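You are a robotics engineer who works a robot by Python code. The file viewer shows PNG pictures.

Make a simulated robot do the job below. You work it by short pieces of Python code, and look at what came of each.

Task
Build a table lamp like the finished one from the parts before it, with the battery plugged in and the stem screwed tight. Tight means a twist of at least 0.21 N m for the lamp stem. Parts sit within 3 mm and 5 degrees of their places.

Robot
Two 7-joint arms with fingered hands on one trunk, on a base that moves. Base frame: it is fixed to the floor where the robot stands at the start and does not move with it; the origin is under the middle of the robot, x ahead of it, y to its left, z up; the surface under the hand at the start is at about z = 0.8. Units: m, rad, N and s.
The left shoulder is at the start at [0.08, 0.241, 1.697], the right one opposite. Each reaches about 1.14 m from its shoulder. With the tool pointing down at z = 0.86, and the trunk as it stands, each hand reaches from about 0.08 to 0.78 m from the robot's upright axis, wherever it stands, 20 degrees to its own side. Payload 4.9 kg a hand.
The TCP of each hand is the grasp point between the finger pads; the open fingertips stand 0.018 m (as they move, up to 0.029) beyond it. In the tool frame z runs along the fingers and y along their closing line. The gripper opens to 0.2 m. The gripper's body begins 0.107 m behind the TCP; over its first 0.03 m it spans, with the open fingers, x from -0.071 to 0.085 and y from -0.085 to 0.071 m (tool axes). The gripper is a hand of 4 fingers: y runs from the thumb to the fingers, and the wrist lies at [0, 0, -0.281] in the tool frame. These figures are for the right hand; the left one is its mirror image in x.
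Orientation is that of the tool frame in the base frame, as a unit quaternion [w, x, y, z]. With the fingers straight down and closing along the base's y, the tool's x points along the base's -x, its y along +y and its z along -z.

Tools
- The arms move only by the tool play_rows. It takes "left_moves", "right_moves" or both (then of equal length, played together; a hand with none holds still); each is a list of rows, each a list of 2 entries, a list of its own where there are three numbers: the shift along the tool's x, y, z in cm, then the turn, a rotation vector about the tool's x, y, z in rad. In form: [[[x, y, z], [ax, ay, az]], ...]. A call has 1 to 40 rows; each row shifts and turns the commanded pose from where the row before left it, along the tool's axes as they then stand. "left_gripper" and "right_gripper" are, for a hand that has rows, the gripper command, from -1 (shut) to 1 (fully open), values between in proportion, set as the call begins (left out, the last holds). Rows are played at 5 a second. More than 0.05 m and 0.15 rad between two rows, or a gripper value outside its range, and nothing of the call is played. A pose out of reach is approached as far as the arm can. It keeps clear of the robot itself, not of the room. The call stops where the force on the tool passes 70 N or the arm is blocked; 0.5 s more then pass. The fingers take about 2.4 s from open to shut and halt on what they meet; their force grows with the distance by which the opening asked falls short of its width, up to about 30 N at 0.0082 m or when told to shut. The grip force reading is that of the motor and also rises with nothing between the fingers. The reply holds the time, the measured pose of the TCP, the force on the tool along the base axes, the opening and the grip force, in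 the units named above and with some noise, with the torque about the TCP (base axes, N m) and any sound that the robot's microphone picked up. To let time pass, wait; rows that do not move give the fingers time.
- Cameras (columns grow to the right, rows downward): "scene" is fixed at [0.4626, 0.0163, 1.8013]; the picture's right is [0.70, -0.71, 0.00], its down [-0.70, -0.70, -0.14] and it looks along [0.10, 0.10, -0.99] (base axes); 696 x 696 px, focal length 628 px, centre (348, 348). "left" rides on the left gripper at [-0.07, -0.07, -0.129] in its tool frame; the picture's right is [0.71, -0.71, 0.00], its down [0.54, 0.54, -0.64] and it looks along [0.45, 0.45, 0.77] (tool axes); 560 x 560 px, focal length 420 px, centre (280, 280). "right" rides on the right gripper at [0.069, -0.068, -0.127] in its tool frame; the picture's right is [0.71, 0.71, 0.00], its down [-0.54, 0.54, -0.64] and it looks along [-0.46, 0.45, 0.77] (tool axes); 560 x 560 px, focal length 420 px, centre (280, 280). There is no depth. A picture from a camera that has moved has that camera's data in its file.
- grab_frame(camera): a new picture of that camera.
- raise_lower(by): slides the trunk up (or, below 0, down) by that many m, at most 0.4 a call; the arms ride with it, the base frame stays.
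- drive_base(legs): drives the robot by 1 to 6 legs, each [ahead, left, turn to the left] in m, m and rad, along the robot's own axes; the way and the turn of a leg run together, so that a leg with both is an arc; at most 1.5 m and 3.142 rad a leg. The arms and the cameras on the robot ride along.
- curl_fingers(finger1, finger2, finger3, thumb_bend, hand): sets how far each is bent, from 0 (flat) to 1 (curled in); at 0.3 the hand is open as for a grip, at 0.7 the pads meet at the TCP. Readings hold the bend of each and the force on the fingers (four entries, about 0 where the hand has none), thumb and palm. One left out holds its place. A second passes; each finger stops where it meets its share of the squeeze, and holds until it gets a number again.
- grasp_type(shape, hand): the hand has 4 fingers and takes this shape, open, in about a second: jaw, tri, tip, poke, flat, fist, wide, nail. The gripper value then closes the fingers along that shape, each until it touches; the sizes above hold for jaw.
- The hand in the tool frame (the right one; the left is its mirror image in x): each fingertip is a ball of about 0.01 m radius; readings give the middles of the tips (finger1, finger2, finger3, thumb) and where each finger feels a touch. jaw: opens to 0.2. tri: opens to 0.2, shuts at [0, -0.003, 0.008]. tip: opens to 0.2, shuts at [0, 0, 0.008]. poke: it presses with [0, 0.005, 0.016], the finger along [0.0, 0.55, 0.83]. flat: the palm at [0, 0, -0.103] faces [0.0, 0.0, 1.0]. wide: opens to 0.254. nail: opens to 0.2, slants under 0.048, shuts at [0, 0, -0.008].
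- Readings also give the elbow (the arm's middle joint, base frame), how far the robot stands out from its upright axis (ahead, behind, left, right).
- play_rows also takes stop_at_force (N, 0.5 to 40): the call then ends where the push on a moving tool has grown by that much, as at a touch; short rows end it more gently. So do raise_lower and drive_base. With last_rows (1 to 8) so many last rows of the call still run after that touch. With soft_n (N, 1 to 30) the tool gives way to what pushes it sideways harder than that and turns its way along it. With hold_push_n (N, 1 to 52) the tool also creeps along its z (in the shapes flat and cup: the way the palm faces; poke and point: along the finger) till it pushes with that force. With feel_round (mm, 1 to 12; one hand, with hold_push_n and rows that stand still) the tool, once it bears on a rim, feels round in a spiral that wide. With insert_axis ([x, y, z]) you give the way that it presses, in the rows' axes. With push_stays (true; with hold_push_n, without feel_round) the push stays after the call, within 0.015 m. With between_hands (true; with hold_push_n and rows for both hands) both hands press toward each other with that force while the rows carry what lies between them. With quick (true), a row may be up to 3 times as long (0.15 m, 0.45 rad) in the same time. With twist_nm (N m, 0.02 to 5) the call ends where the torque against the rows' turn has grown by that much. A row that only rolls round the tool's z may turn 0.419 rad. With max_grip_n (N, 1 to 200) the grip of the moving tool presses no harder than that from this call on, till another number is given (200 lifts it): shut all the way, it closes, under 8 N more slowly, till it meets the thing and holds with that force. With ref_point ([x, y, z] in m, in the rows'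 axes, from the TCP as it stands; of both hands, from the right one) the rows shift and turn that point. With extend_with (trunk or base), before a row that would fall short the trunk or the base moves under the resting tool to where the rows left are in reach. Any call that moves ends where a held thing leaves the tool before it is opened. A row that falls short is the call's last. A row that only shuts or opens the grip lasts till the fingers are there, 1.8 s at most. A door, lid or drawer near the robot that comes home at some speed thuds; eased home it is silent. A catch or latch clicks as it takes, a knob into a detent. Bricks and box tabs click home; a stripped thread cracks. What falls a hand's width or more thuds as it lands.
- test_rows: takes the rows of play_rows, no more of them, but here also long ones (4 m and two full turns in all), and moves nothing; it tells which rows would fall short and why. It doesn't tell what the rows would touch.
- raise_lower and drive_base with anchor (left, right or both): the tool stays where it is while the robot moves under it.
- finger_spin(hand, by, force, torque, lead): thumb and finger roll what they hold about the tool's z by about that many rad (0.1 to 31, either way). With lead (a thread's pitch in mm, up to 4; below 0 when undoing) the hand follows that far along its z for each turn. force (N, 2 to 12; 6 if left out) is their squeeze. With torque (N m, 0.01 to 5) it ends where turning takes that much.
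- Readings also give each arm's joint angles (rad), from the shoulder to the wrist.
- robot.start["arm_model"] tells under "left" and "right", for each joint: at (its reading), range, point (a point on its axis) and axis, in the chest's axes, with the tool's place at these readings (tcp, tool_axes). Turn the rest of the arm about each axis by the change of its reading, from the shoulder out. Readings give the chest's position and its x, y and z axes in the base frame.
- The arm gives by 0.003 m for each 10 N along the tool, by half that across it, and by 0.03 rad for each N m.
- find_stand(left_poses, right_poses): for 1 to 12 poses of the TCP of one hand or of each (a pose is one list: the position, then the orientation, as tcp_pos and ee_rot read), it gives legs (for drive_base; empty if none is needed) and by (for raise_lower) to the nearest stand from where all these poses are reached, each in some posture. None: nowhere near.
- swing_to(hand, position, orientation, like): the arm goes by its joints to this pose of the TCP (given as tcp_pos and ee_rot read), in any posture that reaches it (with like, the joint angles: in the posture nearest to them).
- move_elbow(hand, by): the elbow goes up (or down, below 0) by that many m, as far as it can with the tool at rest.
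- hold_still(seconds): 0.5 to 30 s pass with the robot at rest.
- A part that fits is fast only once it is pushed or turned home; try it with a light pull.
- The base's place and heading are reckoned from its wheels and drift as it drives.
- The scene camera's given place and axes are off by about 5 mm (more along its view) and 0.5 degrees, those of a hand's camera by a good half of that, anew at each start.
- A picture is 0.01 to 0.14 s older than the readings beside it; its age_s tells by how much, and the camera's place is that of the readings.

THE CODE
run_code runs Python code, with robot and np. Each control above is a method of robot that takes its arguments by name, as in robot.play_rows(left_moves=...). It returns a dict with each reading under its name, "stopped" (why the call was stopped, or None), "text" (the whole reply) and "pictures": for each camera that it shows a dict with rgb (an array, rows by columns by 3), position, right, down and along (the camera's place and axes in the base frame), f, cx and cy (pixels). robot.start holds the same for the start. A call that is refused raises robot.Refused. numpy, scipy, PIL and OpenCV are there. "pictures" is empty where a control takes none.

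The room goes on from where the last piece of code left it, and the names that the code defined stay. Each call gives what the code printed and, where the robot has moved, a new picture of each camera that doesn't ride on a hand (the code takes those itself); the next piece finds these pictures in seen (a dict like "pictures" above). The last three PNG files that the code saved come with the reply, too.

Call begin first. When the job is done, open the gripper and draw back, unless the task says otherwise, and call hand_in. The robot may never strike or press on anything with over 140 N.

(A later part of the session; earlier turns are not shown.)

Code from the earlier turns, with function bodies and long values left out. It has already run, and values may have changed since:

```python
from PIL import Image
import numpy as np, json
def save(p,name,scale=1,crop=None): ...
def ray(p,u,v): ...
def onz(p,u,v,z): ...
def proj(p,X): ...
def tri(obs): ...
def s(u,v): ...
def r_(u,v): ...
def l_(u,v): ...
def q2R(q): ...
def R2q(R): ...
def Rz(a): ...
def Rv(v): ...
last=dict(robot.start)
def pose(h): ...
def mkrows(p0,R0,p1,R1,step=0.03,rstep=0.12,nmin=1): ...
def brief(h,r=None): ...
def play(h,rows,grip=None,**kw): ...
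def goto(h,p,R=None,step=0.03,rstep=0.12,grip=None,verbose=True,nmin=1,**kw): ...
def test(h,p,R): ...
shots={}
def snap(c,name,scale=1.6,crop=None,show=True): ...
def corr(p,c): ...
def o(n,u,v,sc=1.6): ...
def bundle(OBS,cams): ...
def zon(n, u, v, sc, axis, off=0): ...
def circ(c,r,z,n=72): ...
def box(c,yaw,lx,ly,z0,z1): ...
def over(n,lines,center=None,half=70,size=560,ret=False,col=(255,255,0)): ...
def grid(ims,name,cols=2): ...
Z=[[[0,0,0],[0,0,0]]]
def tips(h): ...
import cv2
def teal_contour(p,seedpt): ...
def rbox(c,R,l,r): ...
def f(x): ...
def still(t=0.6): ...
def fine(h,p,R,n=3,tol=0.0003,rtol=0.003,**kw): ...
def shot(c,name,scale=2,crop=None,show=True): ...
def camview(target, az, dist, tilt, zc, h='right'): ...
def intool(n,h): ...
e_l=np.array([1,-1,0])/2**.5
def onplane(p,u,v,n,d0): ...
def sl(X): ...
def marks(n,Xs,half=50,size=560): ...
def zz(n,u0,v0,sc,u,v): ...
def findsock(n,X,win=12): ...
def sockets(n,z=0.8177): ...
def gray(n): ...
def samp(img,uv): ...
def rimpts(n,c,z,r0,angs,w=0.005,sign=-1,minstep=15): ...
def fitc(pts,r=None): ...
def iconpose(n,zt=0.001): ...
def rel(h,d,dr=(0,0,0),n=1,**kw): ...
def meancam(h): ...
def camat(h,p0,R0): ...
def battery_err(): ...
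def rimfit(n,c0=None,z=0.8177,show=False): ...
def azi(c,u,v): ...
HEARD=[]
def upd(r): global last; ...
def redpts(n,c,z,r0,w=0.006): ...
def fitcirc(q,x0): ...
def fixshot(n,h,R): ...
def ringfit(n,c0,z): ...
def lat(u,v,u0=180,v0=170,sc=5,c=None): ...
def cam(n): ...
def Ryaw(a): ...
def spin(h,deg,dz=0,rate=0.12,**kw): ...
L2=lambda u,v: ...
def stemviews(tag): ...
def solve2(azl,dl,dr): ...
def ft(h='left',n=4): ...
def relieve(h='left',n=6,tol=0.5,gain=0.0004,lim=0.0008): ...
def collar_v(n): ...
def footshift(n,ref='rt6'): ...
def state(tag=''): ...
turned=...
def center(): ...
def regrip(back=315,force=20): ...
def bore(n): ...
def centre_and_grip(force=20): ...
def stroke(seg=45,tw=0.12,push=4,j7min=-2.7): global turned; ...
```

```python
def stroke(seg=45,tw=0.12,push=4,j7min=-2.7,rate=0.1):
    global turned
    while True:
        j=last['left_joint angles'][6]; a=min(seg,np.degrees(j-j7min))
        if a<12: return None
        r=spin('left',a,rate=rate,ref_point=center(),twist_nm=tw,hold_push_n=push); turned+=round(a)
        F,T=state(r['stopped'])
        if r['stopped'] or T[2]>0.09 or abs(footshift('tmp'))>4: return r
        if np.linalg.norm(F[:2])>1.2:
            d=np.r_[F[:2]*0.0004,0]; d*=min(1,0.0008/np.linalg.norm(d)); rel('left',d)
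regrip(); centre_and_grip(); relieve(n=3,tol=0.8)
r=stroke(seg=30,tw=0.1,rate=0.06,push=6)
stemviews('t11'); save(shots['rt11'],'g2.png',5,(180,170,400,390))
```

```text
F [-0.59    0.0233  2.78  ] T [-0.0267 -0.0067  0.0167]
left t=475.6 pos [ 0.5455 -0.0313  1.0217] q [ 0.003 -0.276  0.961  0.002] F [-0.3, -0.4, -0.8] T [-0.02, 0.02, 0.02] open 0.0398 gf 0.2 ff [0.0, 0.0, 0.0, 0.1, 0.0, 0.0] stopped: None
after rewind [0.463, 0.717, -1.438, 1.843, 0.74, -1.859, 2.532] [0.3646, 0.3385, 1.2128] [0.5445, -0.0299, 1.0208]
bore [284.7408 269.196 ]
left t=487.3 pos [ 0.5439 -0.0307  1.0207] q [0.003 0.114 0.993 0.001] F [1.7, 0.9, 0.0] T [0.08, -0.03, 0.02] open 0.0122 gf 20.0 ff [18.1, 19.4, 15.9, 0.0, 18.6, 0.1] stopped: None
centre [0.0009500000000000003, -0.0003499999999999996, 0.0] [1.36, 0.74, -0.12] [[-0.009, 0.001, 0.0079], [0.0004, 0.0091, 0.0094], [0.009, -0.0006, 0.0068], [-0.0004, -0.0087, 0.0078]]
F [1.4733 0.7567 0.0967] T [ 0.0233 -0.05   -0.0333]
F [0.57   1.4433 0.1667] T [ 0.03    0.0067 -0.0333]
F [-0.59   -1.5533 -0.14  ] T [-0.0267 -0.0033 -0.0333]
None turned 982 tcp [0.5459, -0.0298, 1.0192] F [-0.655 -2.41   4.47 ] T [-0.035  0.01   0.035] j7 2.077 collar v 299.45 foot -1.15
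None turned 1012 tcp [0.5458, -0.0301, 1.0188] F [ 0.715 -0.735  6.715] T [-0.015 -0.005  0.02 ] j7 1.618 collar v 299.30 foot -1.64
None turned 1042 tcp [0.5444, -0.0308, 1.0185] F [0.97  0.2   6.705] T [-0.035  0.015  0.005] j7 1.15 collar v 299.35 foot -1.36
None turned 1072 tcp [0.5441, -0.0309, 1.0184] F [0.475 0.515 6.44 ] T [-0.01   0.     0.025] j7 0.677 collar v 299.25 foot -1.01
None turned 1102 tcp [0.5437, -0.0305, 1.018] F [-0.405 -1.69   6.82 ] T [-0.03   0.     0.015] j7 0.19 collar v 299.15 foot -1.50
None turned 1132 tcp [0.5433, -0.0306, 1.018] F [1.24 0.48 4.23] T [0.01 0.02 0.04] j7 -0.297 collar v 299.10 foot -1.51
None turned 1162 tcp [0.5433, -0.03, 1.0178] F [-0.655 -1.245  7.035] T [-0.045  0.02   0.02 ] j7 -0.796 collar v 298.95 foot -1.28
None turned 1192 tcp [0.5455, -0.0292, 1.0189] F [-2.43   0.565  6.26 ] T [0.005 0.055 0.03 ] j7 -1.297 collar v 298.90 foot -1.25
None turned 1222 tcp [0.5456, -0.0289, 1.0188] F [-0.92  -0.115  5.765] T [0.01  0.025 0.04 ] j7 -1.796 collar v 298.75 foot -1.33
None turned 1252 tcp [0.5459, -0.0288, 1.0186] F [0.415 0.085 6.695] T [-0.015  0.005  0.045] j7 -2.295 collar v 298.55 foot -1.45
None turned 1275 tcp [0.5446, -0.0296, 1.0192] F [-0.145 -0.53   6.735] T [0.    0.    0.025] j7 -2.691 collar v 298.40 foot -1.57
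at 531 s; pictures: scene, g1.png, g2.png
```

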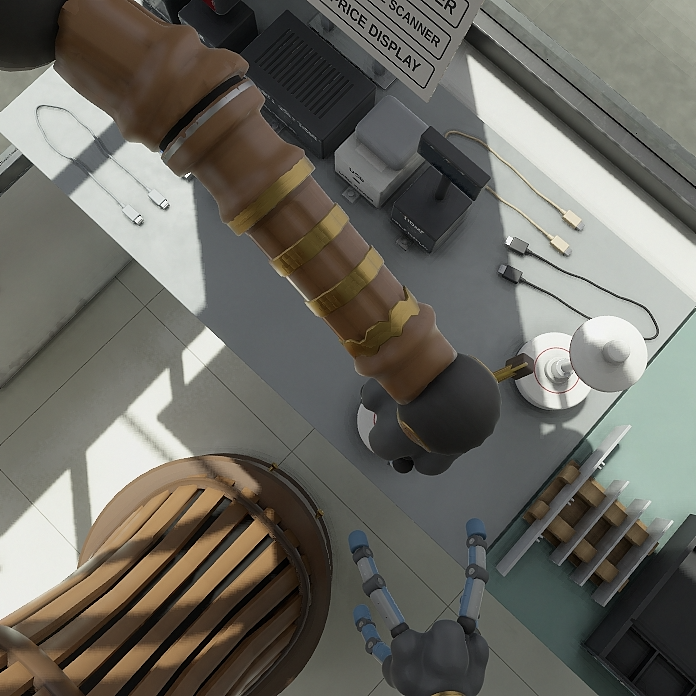

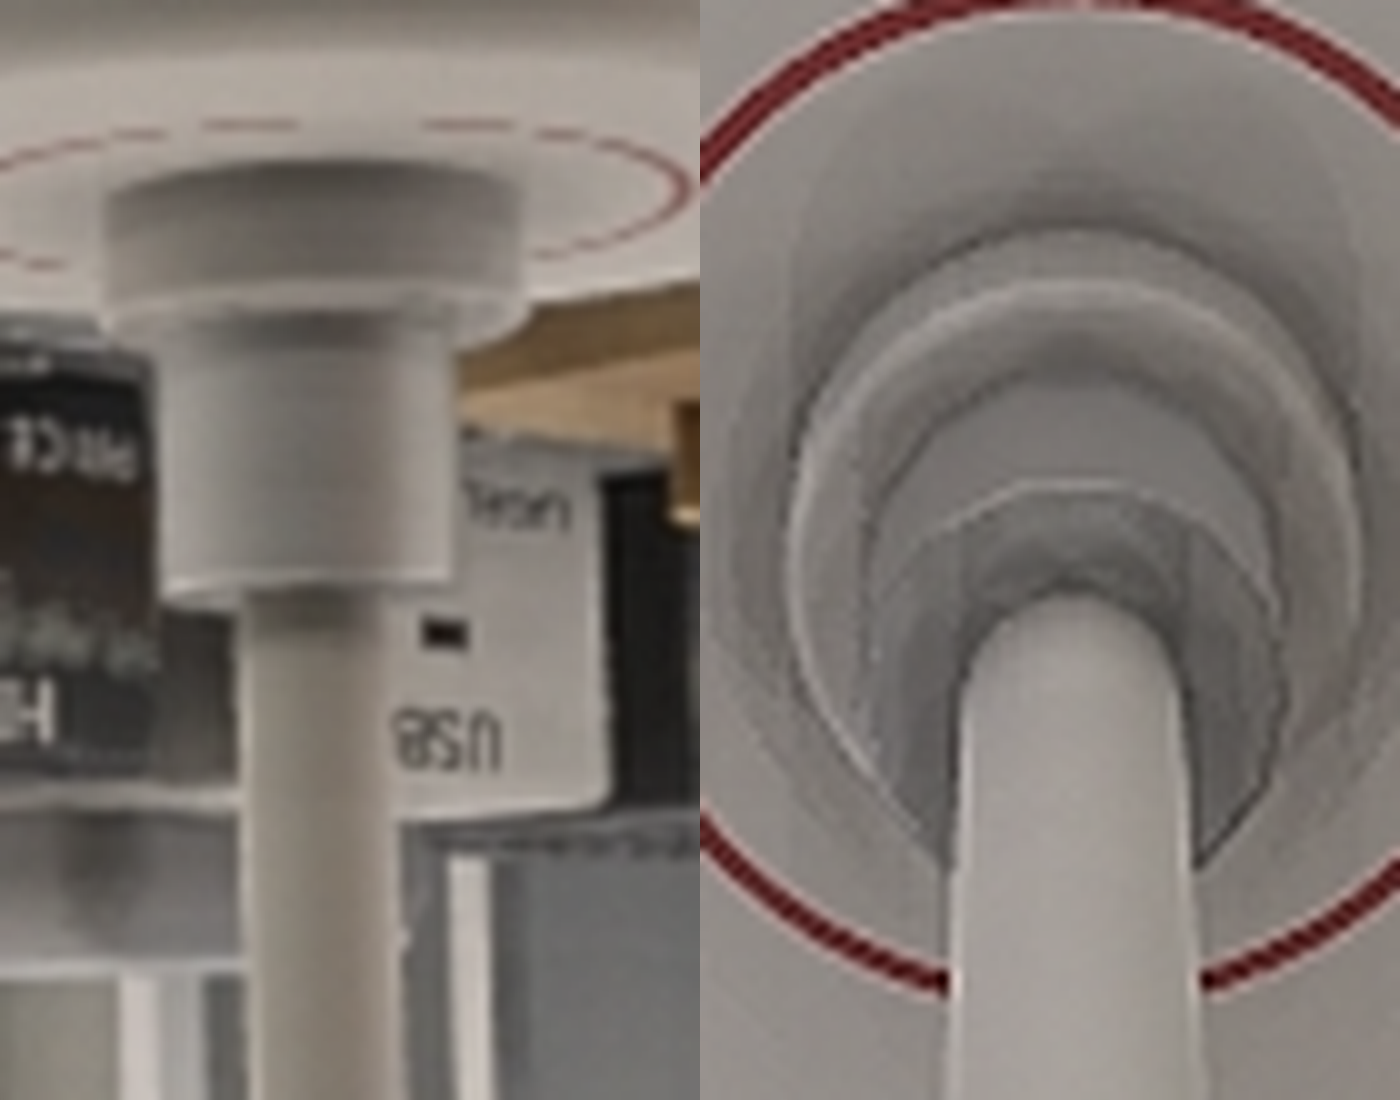

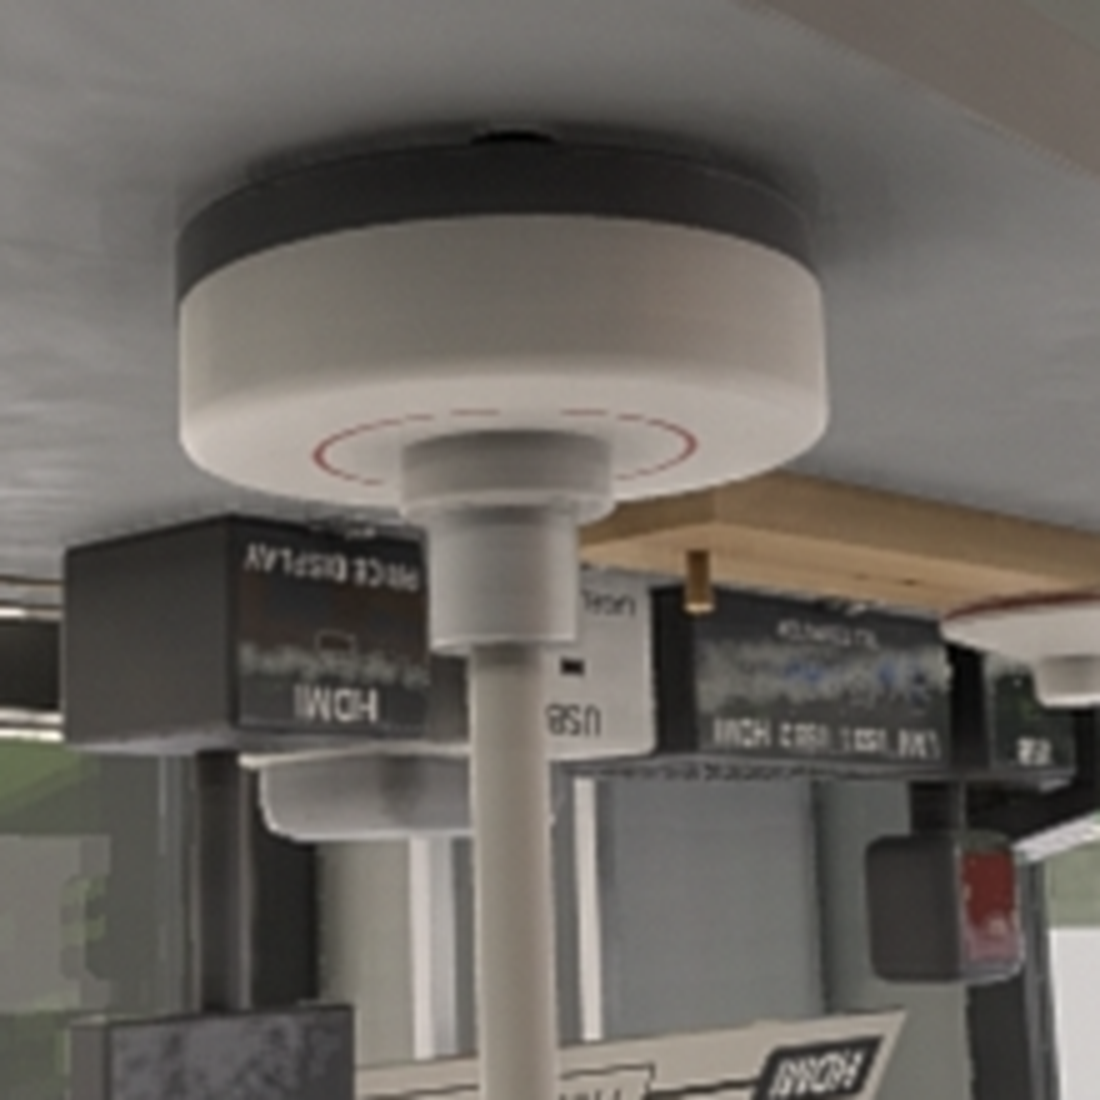

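```python
regrip(); rel('left',[0,0,0.002]); still(0.5); snap('left','tmpl',show=False)
centre_and_grip(25); relieve(n=3,tol=0.8)
r=stroke(seg=20,tw=0.1,rate=0.05,push=8)
stemviews('t12'); save(shots['rt12'],'g2.png',5,(180,170,400,390))
```

```text
F [-0.3033 -0.4567  6.3767] T [0.0033 0.0167 0.0267]
left t=535.7 pos [ 0.5446 -0.0289  1.0185] q [ 0.004 -0.21   0.978  0.001] F [0.6, -0.9, 0.0] T [-0.02, -0.02, 0.01] open 0.0407 gf 0.1 ff [0.0, 0.0, 0.0, 0.1, 0.0, 0.0] stopped: None
after rewind [0.464, 0.705, -1.438, 1.841, 0.73, -1.857, 2.389] [0.3582, 0.335, 1.2089] [0.5433, -0.0299, 1.0176]
bore [280.6065 268.5455]
left t=548.9 pos [ 0.5442 -0.0289  1.0177] q [0.001 0.182 0.983 0.   ] F [-1.8, 1.6, 0.1] T [0.03, -0.05, 0.02] open 0.0126 gf 22.5 ff [19.4, 18.6, 17.2, 0.0, 16.2, 0.0] stopped: None
centre [-0.0009000000000000006, 0.0010499999999999989, 0.0] [-1.47, 1.32, 0.37] [[-0.0097, -0.0001, 0.0083], [-0.0018, 0.0098, 0.0069], [0.0074, 0.0008, 0.008], [-0.0017, -0.0094, 0.0069]]
F [-1.3467  1.57   -0.0633] T [ 0.0367 -0.0267  0.0133]
F [-0.72  0.7   0.1 ] T [ 0.0033 -0.0267  0.0333]
F [ 0.6933 -0.7767  0.1233] T [-0.01   -0.0567  0.0167]
None turned 1295 tcp [0.5447, -0.0278, 1.0168] F [-1.185  0.34   7.46 ] T [-0.04  -0.055  0.06 ] j7 2.091 collar v 298.45 foot -1.70
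None turned 1315 tcp [0.544, -0.0273, 1.0172] F [ 0.42  -1.47   6.395] T [-0.065 -0.02   0.025] j7 1.78 collar v 298.25 foot -1.34
None turned 1335 tcp [0.5451, -0.0282, 1.0177] F [-1.39   0.075  6.885] T [-0.045 -0.005 -0.005] j7 1.471 collar v 298.35 foot -1.58
None turned 1355 tcp [0.5455, -0.0281, 1.0174] F [ 0.4  -1.41  8.29] T [-0.055 -0.01   0.03 ] j7 1.154 collar v 298.20 foot -1.45
None turned 1375 tcp [0.5461, -0.0277, 1.0167] F [ 0.23  -1.265  9.15 ] T [-0.055 -0.01   0.03 ] j7 0.838 collar v 298.20 foot -1.06
None turned 1395 tcp [0.5464, -0.028, 1.0166] F [-0.605 -0.595  8.83 ] T [-0.05   0.005  0.045] j7 0.522 collar v 298.05 foot -0.94
None turned 1415 tcp [0.5458, -0.0284, 1.0163] F [-0.125 -1.095  9.015] T [-0.065  0.035  0.05 ] j7 0.202 collar v 298.00 foot -1.30
None turned 1435 tcp [0.5459, -0.0289, 1.0163] F [-1.225 -0.425  8.17 ] T [-0.045  0.07   0.03 ] j7 -0.117 collar v 297.90 foot -0.92
None turned 1455 tcp [0.5465, -0.0294, 1.0174] F [ 0.005 -0.235  6.835] T [-0.045  0.02   0.09 ] j7 -0.45 collar v 297.85 foot -0.99
None turned 1475 tcp [0.5462, -0.0297, 1.0174] F [-1.435 -0.51   6.75 ] T [-0.055  0.02   0.14 ] j7 -0.773 collar v 297.80 foot -1.60
at 589 s; pictures: scene, g1.png, g2.png
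```

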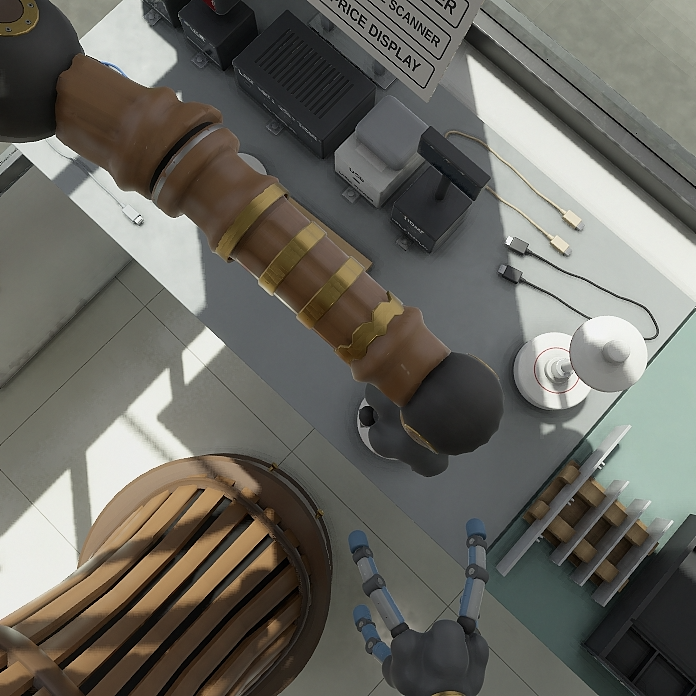

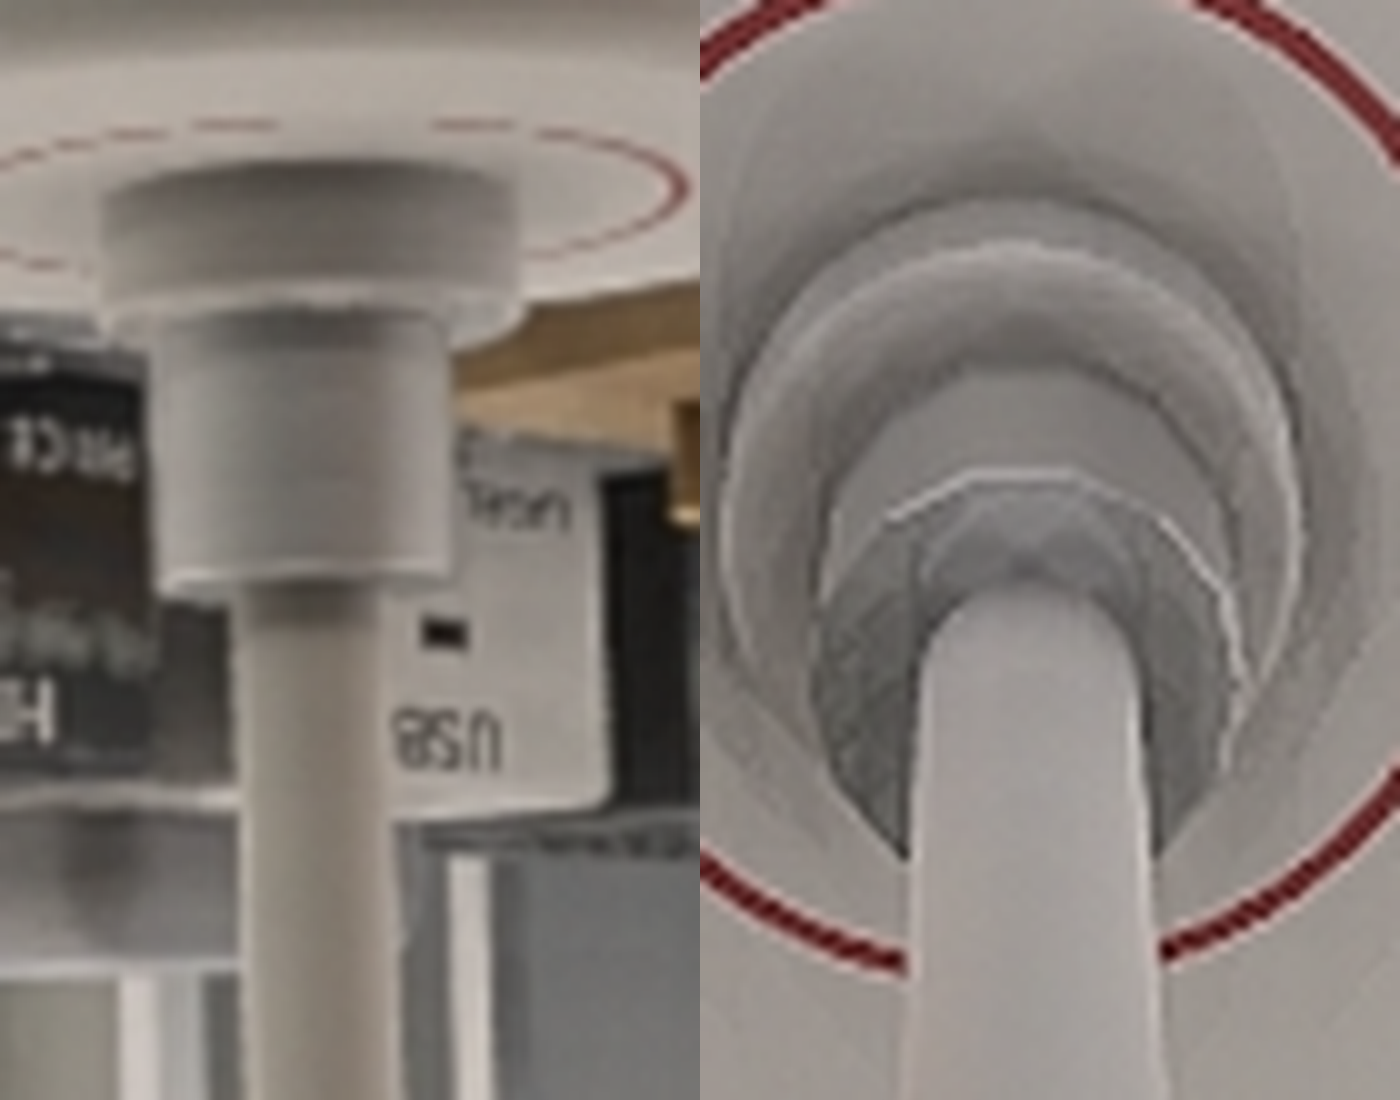

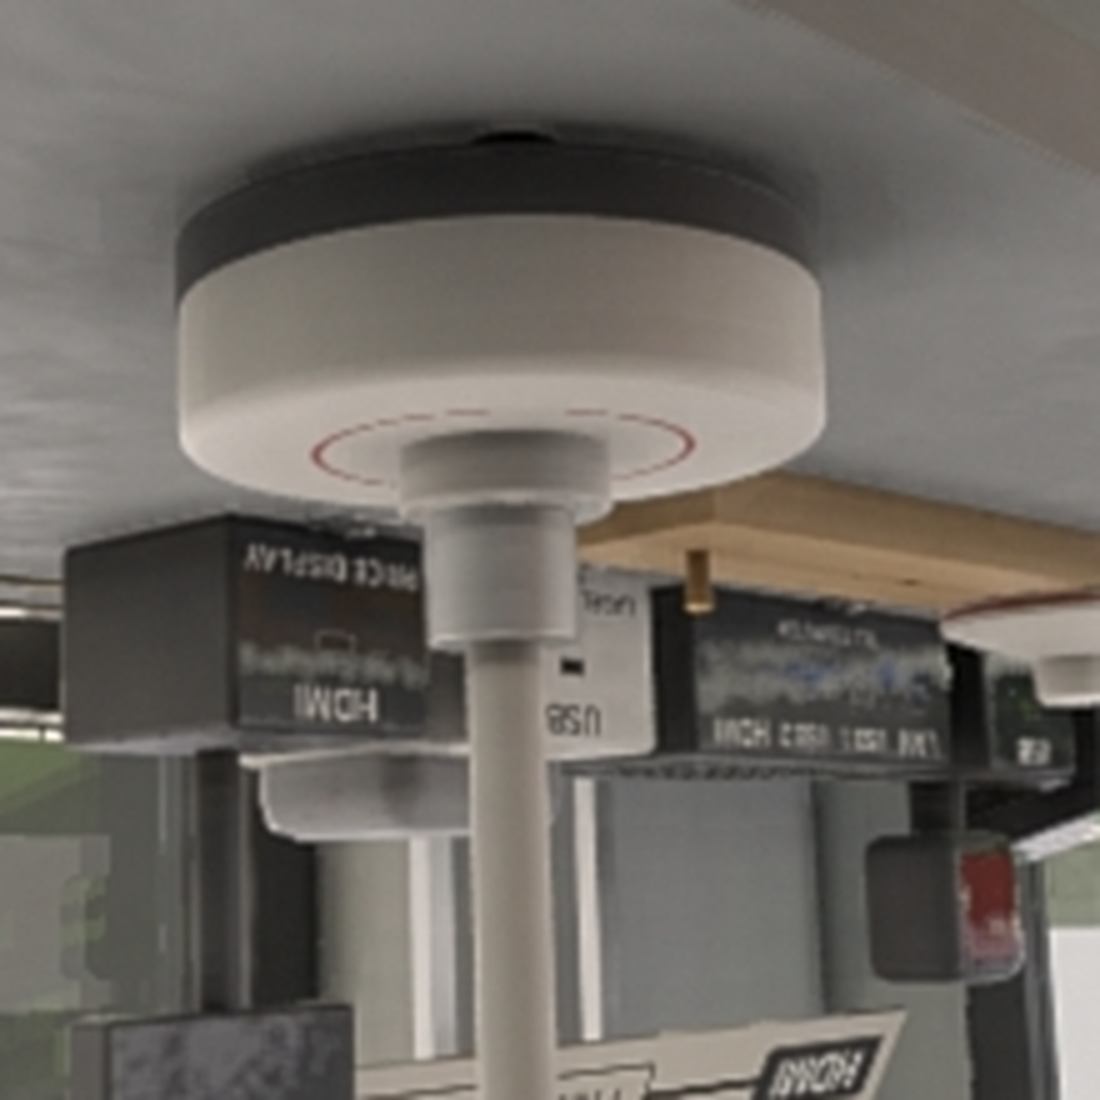

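```python
F,T=ft('left',8); print(F,T)
ims=[]
for i in range(8):
    r=spin('left',10,rate=0.035,ref_point=center(),twist_nm=0.12,hold_push_n=10); turned+=10
    F,T=ft('left',10); snap('right','tmp',show=False); snap('left','tmpl',show=False)
    ims.append(Image.fromarray(np.asarray(shots['tmpl']['rgb']).astype(np.uint8)).crop((252,95,312,155)).resize((420,420),Image.LANCZOS))
    print(turned,r['stopped'],'F',F,'T',T,'j7',last['left_joint angles'][6],'collar v %.2f'%collar_v('tmp'),'foot %.2f'%footshift('tmp'),last['left_finger forces'])
    if T[2]>0.27 or r['stopped'] or abs(footshift('tmp'))>5 or r.get('heard'): break
    if np.linalg.norm(F[:2])>1.5:
        d=np.r_[F[:2]*0.0003,0]; d*=min(1,0.0006/np.linalg.norm(d)); rel('left',d)
grid(ims,'g1',3); save(shots['tmp'],'g2.png',5,(180,170,400,390))
```

```text
[-1.145  -0.7525  6.5625] [-0.0413  0.0312  0.135 ]
1485 None F [-1.929  0.845  9.687] T [-0.018  0.054  0.186] j7 -0.939 collar v 297.75 foot -0.69 [30.6, 24.7, 21.0, 0.1, 22.8, 0.1]
1495 None F [-0.064  1.624  9.132] T [-0.002  0.03   0.227] j7 -1.101 collar v 297.75 foot -1.44 [30.0, 23.1, 21.8, 0.0, 23.5, 0.1]
1505 None F [ 0.857  1.691 11.563] T [0.022 0.036 0.269] j7 -1.264 collar v 297.75 foot -1.34 [29.8, 22.2, 23.8, 0.0, 23.9, 0.0]
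1515 None F [-1.11   0.046  8.396] T [-0.009  0.023  0.273] j7 -1.438 collar v 297.75 foot -1.48 [27.0, 23.2, 29.6, 0.1, 23.1, 0.1]
at 622 s; pictures: scene, g1.png, g2.png
```

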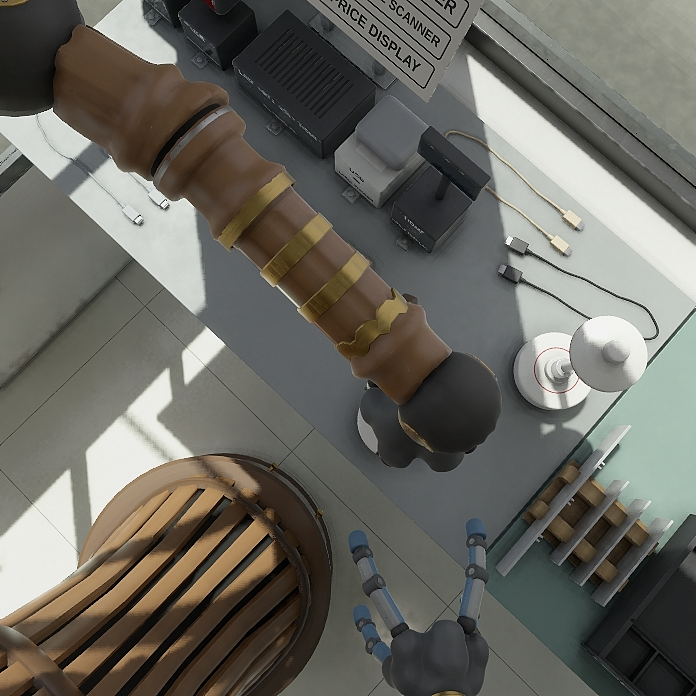

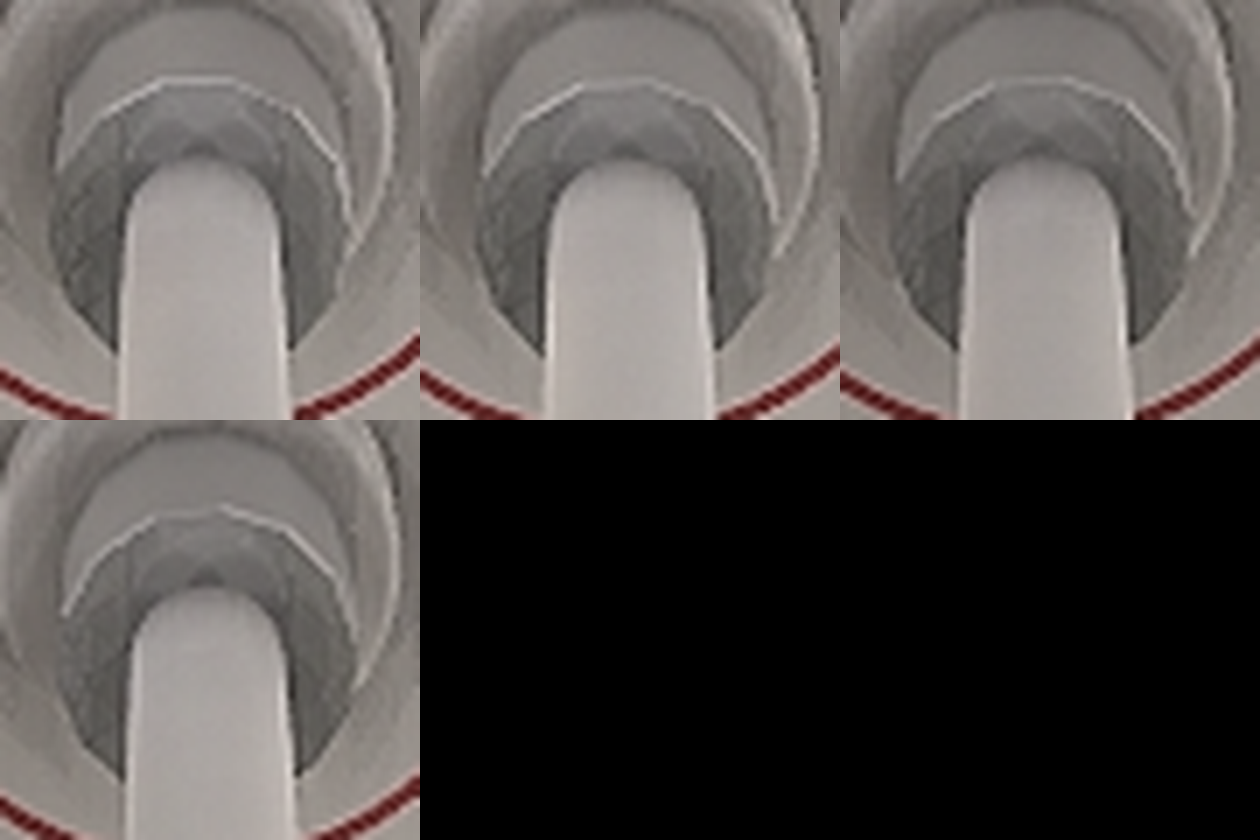

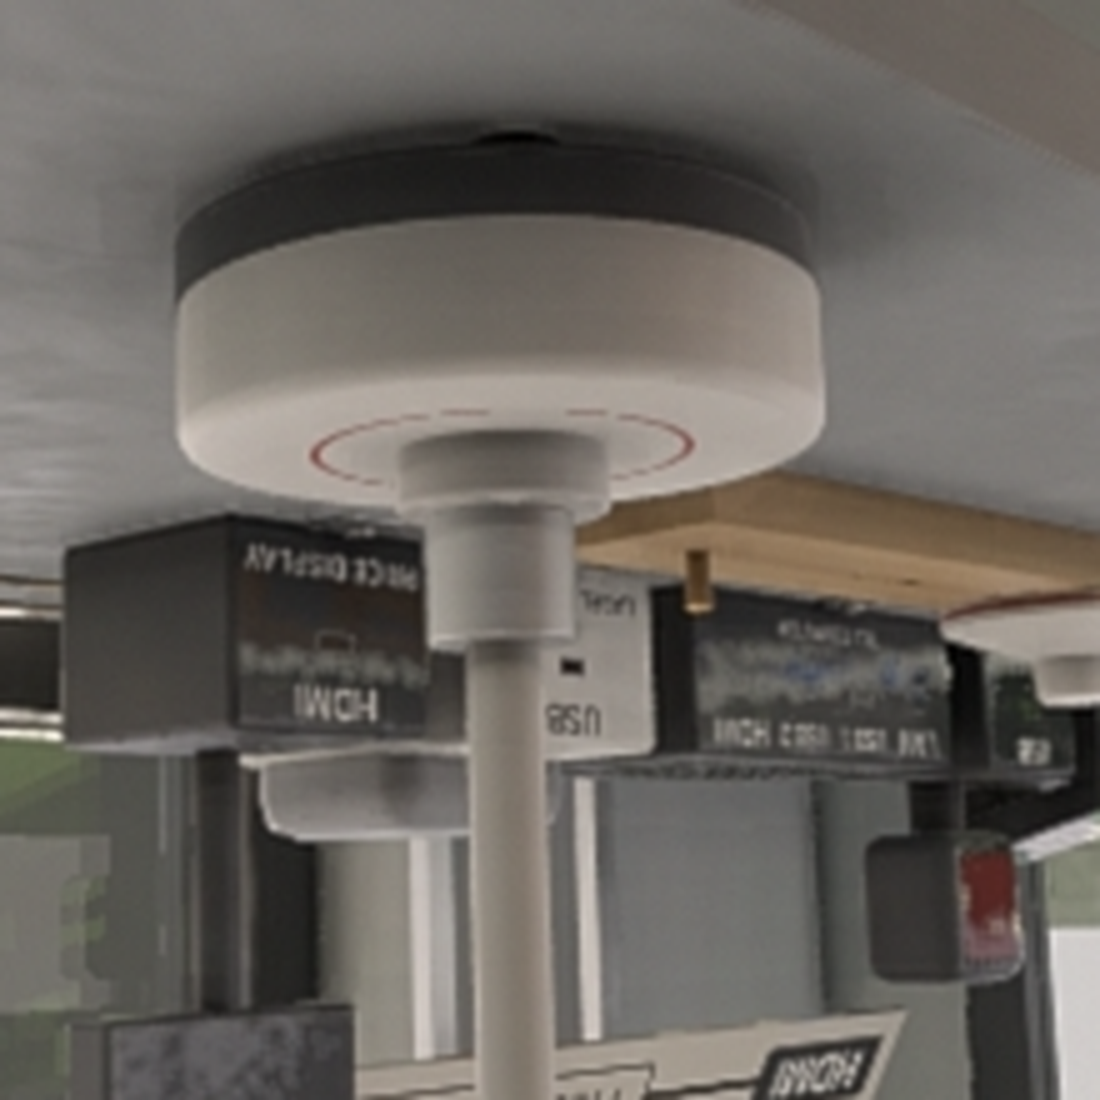

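```python
play('left',Z*8,-1,max_grip_n=34); F,T=ft('left',6); print(F,T,last['left_gripper_force'],last['left_finger forces'])
ims=[]
def colim():
    snap('left','tmpl',show=False); return Image.fromarray(np.asarray(shots['tmpl']['rgb']).astype(np.uint8)).crop((252,95,312,155)).resize((420,420),Image.LANCZOS)
ims.append(colim())
for i in range(2):
    r=spin('left',7,rate=0.03,ref_point=center(),twist_nm=0.1,hold_push_n=10); turned+=7
    F,T=ft('left',12); snap('right','tmp',show=False); ims.append(colim())
    print(turned,r['stopped'],'F',F,'T',T,'j7',last['left_joint angles'][6],'collar v %.2f'%collar_v('tmp'),'foot %.2f'%footshift('tmp'),last['left_finger forces'])
    if T[2]>0.295 or r['stopped'] or abs(footshift('tmp'))>5 or r.get('heard'): break
grid(ims,'g1',3); save(shots['tmp'],'g2.png',5,(180,170,400,390)); print(HEARD)
```

```text
[-1.1333  0.6     8.6033] [0.     0.0283 0.2033] 30.1 [31.1, 29.1, 36.2, 0.1, 28.4, 0.1]
1522 stopped in row 5 (left hand): the held thing left the tool; the commanded pose is now the measured one F [ 1.6508 -1.5433  0.1517] T [ 0.0042 -0.0033 -0.005 ] j7 -1.536 collar v 304.75 foot 1.13 [0.1, 0.1, 0.1, 0.0, 0.0, 0.1]
[]
at 635 s; pictures: scene, g1.png, g2.png
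```

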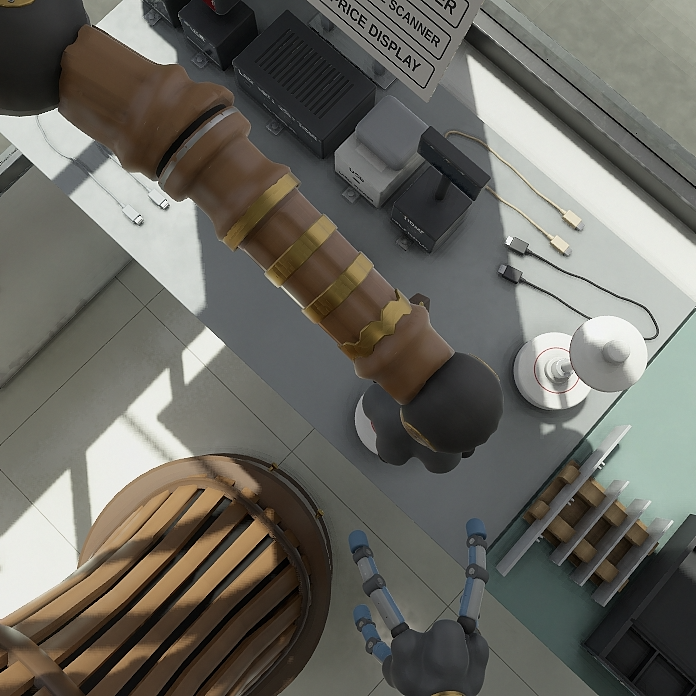

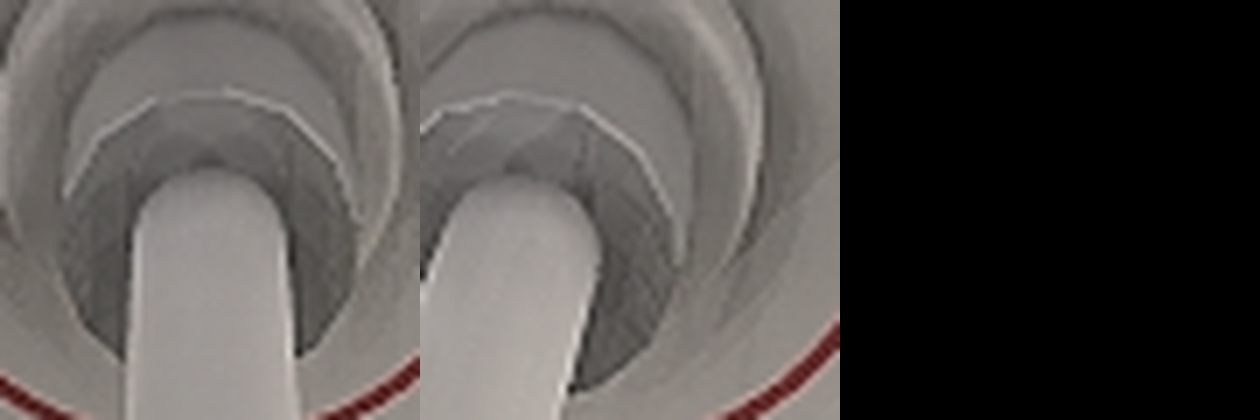

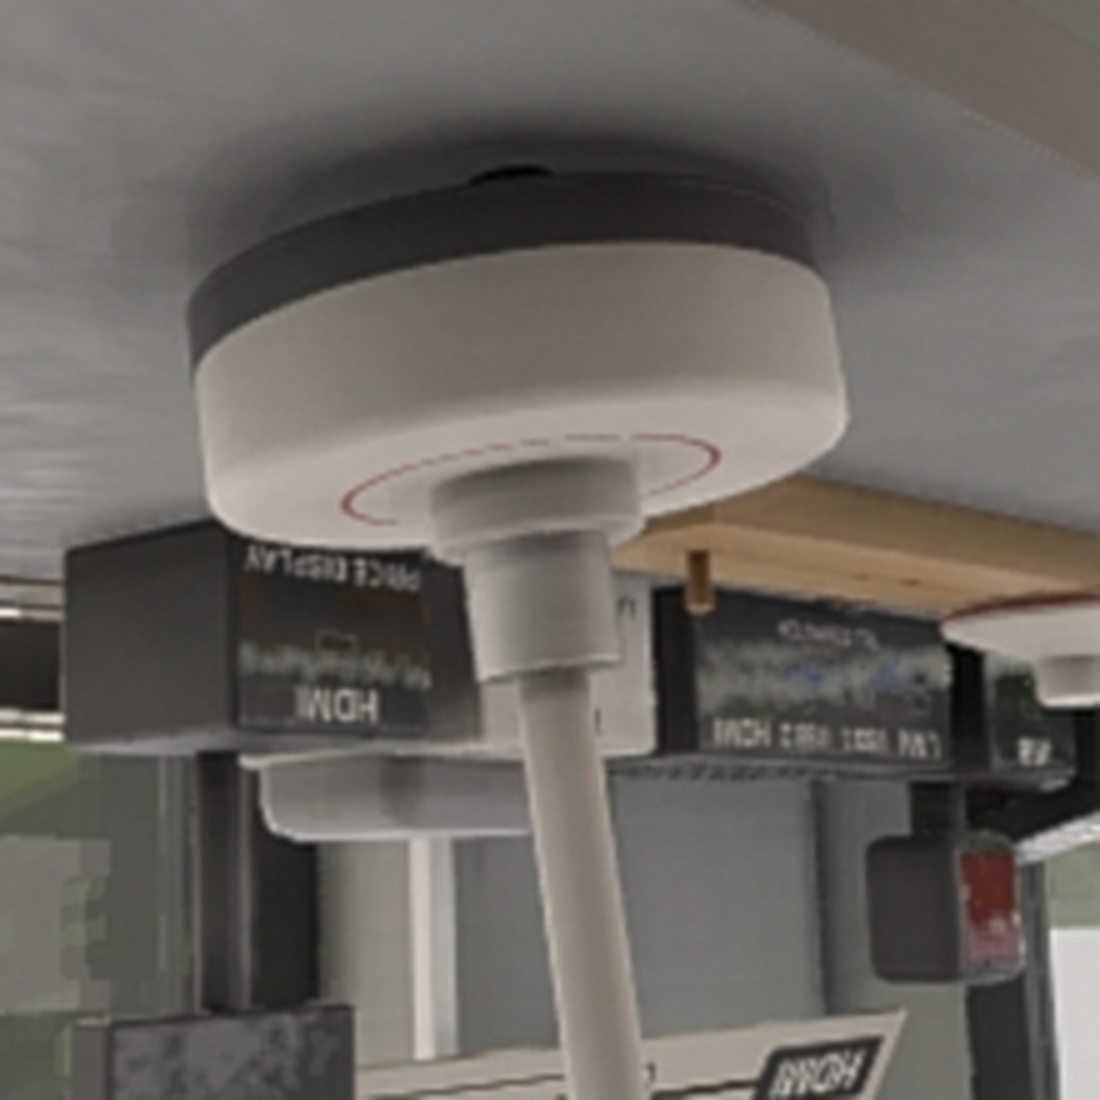

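```python
shot('left','m0',2); shot('right','m1',2); print(last['text'][:900])
```

```text
time_s: 635.7
left_tcp_pos: [0.5464, -0.0311, 1.0111]
left_ee_rot: [0.0, 0.73, -0.684, 0.0]
left_contact_force: [2.0, -1.4, 0.1]
left_mean force: [1.69, -1.73, 0.13]
left_ft_torque: [0.02, 0.0, 0.01]
left_opening: 0.0
left_gripper_force: 29.6
left_shape: jaw
left_bend: [0.7, 0.69, 0.71, 0.7]
left_finger forces: [0.1, 0.0, 0.0, 0.1, 0.0, 0.1]
left_fingertips: [[-0.0085, -0.0012, 0.0093], [-0.0012, 0.0097, 0.0102], [0.0043, 0.0012, 0.0086], [-0.0003, -0.0099, 0.0087]]
left_joint angles: [0.382, 1.3, -1.923, 1.826, 1.204, -1.314, -1.536]
left_elbow: [0.4903, 0.3673, 1.4132]
right_tcp_pos: [0.405, -0.1958, 0.8895]
right_ee_rot: [0.225, -0.037, 0.937, 0.264]
right_contact_force: [-0.2, 0.9, 0.1]
right_mean force: [0.18, -0.14, 0.23]
right_ft_torque: [0.0, 0.02, 0.02]
right_opening: 0.1999
right_gripper_force: 0.1
right_shape: jaw
right_bend: [0.3, 0.3, 0.3, 0.3]
right_finger forces: [0.1, 0.0
at 636 s; pictures: scene, m0.png, m1.png
```

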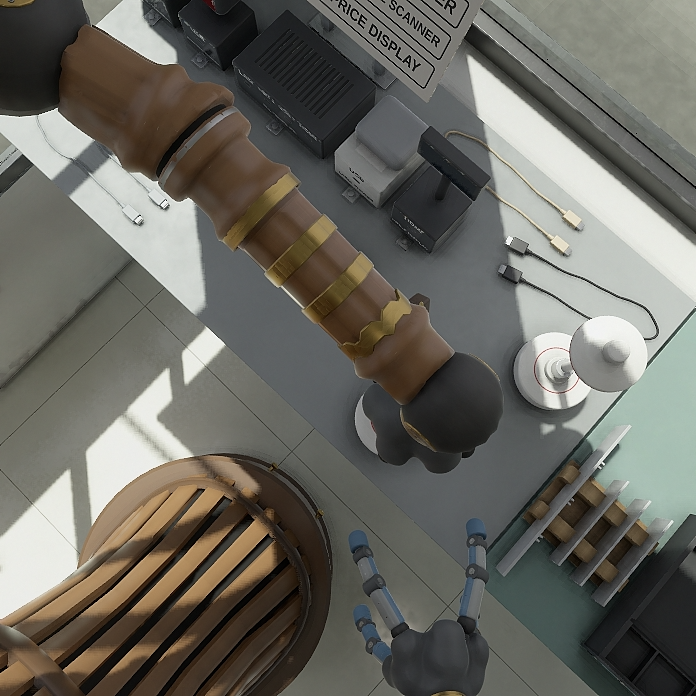

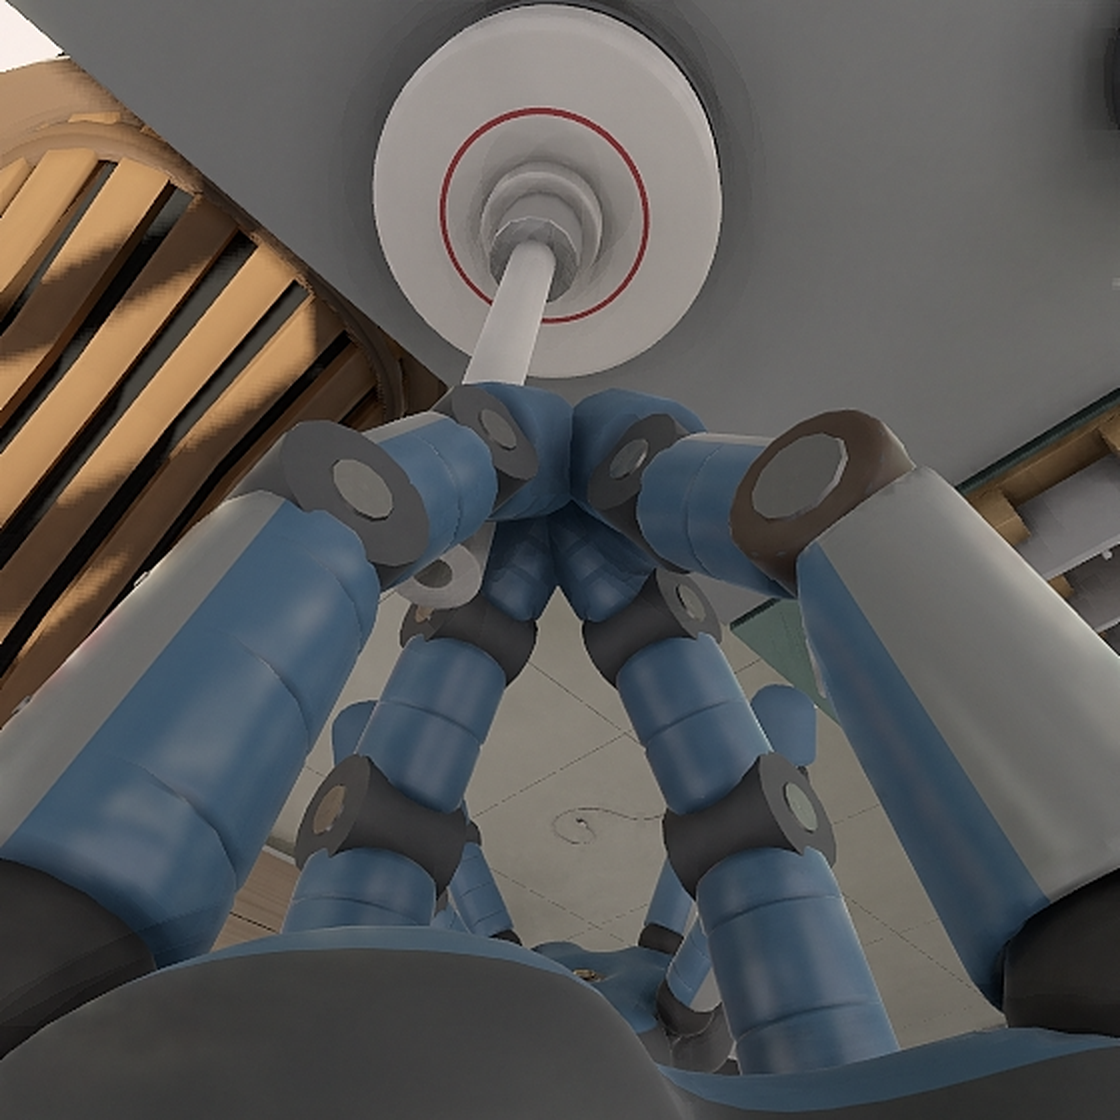

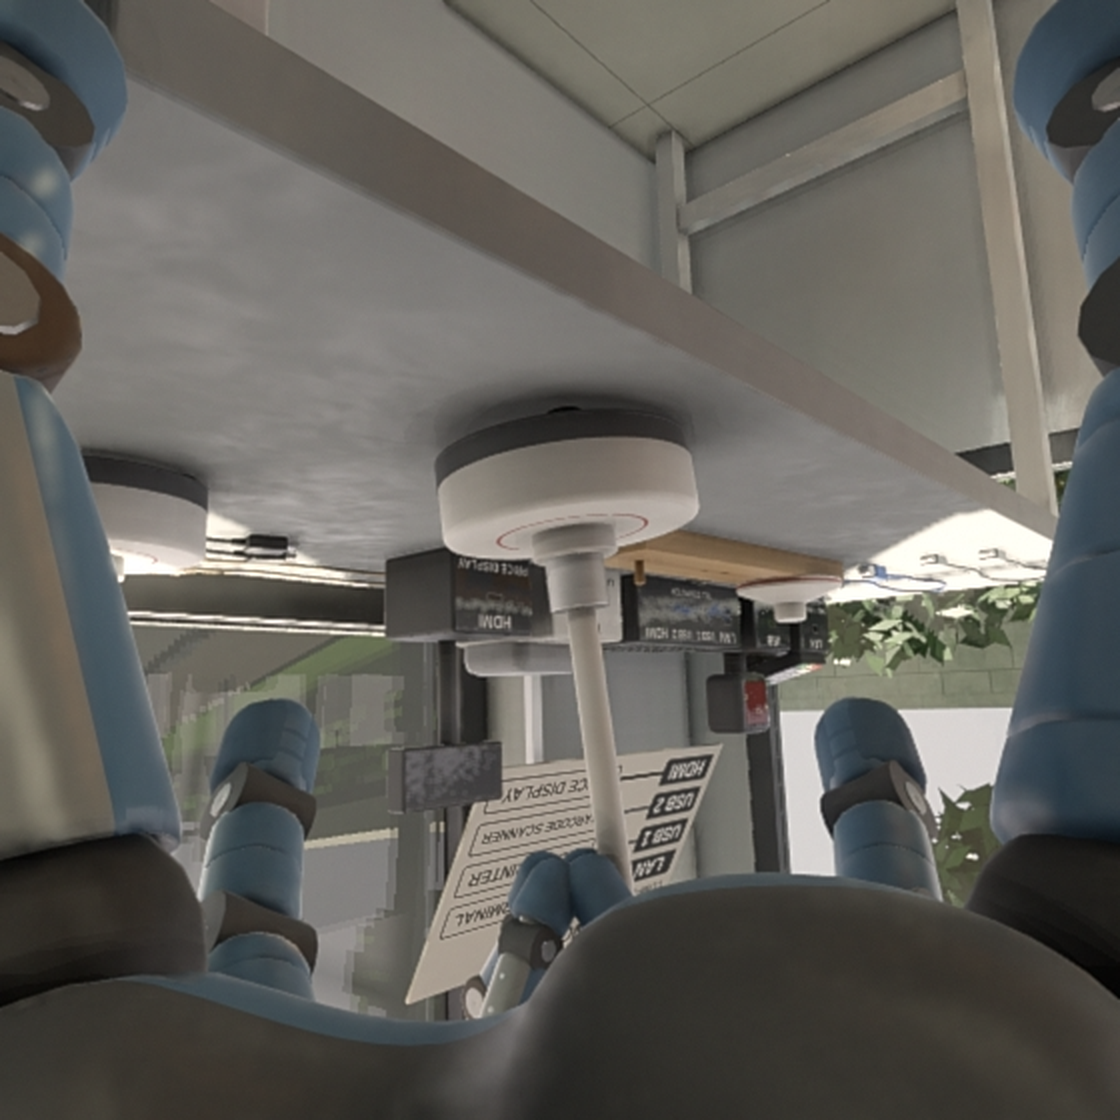

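```python
dirv=np.array([0.74,-0.67,0]); tot=0
for i in range(9):
    rel('left',dirv*0.004+[0,0,-0.0007],n=4); tot+=4
    F,T=ft('left',2); snap('right','tmp',show=False); print(tot,F,T,'collar v %.2f'%collar_v('tmp'),'foot %.2f'%footshift('tmp'))
    if np.linalg.norm(F[:2])<0.6 and tot>=20: break
    if np.linalg.norm(F)>6: break
    if np.linalg.norm(F[:2])>1.2:
        dn=np.r_[F[:2]/np.linalg.norm(F[:2]),0]; dirv=0.6*dirv+0.4*dn; dirv/=np.linalg.norm(dirv)
shot('left','m2',2); shot('right','m3',2)
```

```text
4 [ 1.58  -1.28  -0.915] [-0.03  0.01 -0.02] collar v 303.35 foot 0.05
8 [ 1.855 -1.7   -0.35 ] [-0.01  -0.005  0.005] collar v 302.00 foot -1.40
12 [ 1.775 -1.635 -1.05 ] [-0.005 -0.01  -0.005] collar v 300.90 foot -2.05
16 [ 1.95  -1.485 -0.015] [0.   0.03 0.  ] collar v 300.00 foot -1.82
20 [ 1.37  -0.47  -0.885] [-0.035 -0.015 -0.03 ] collar v 299.00 foot -2.59
24 [ 1.62  0.81 -0.28] [ 0.01  -0.005 -0.045] collar v 298.45 foot -2.79
28 [-0.03   0.06   0.145] [-0.01  0.    0.  ] collar v 298.35 foot -2.53
at 651 s; pictures: scene, m2.png, m3.png
```

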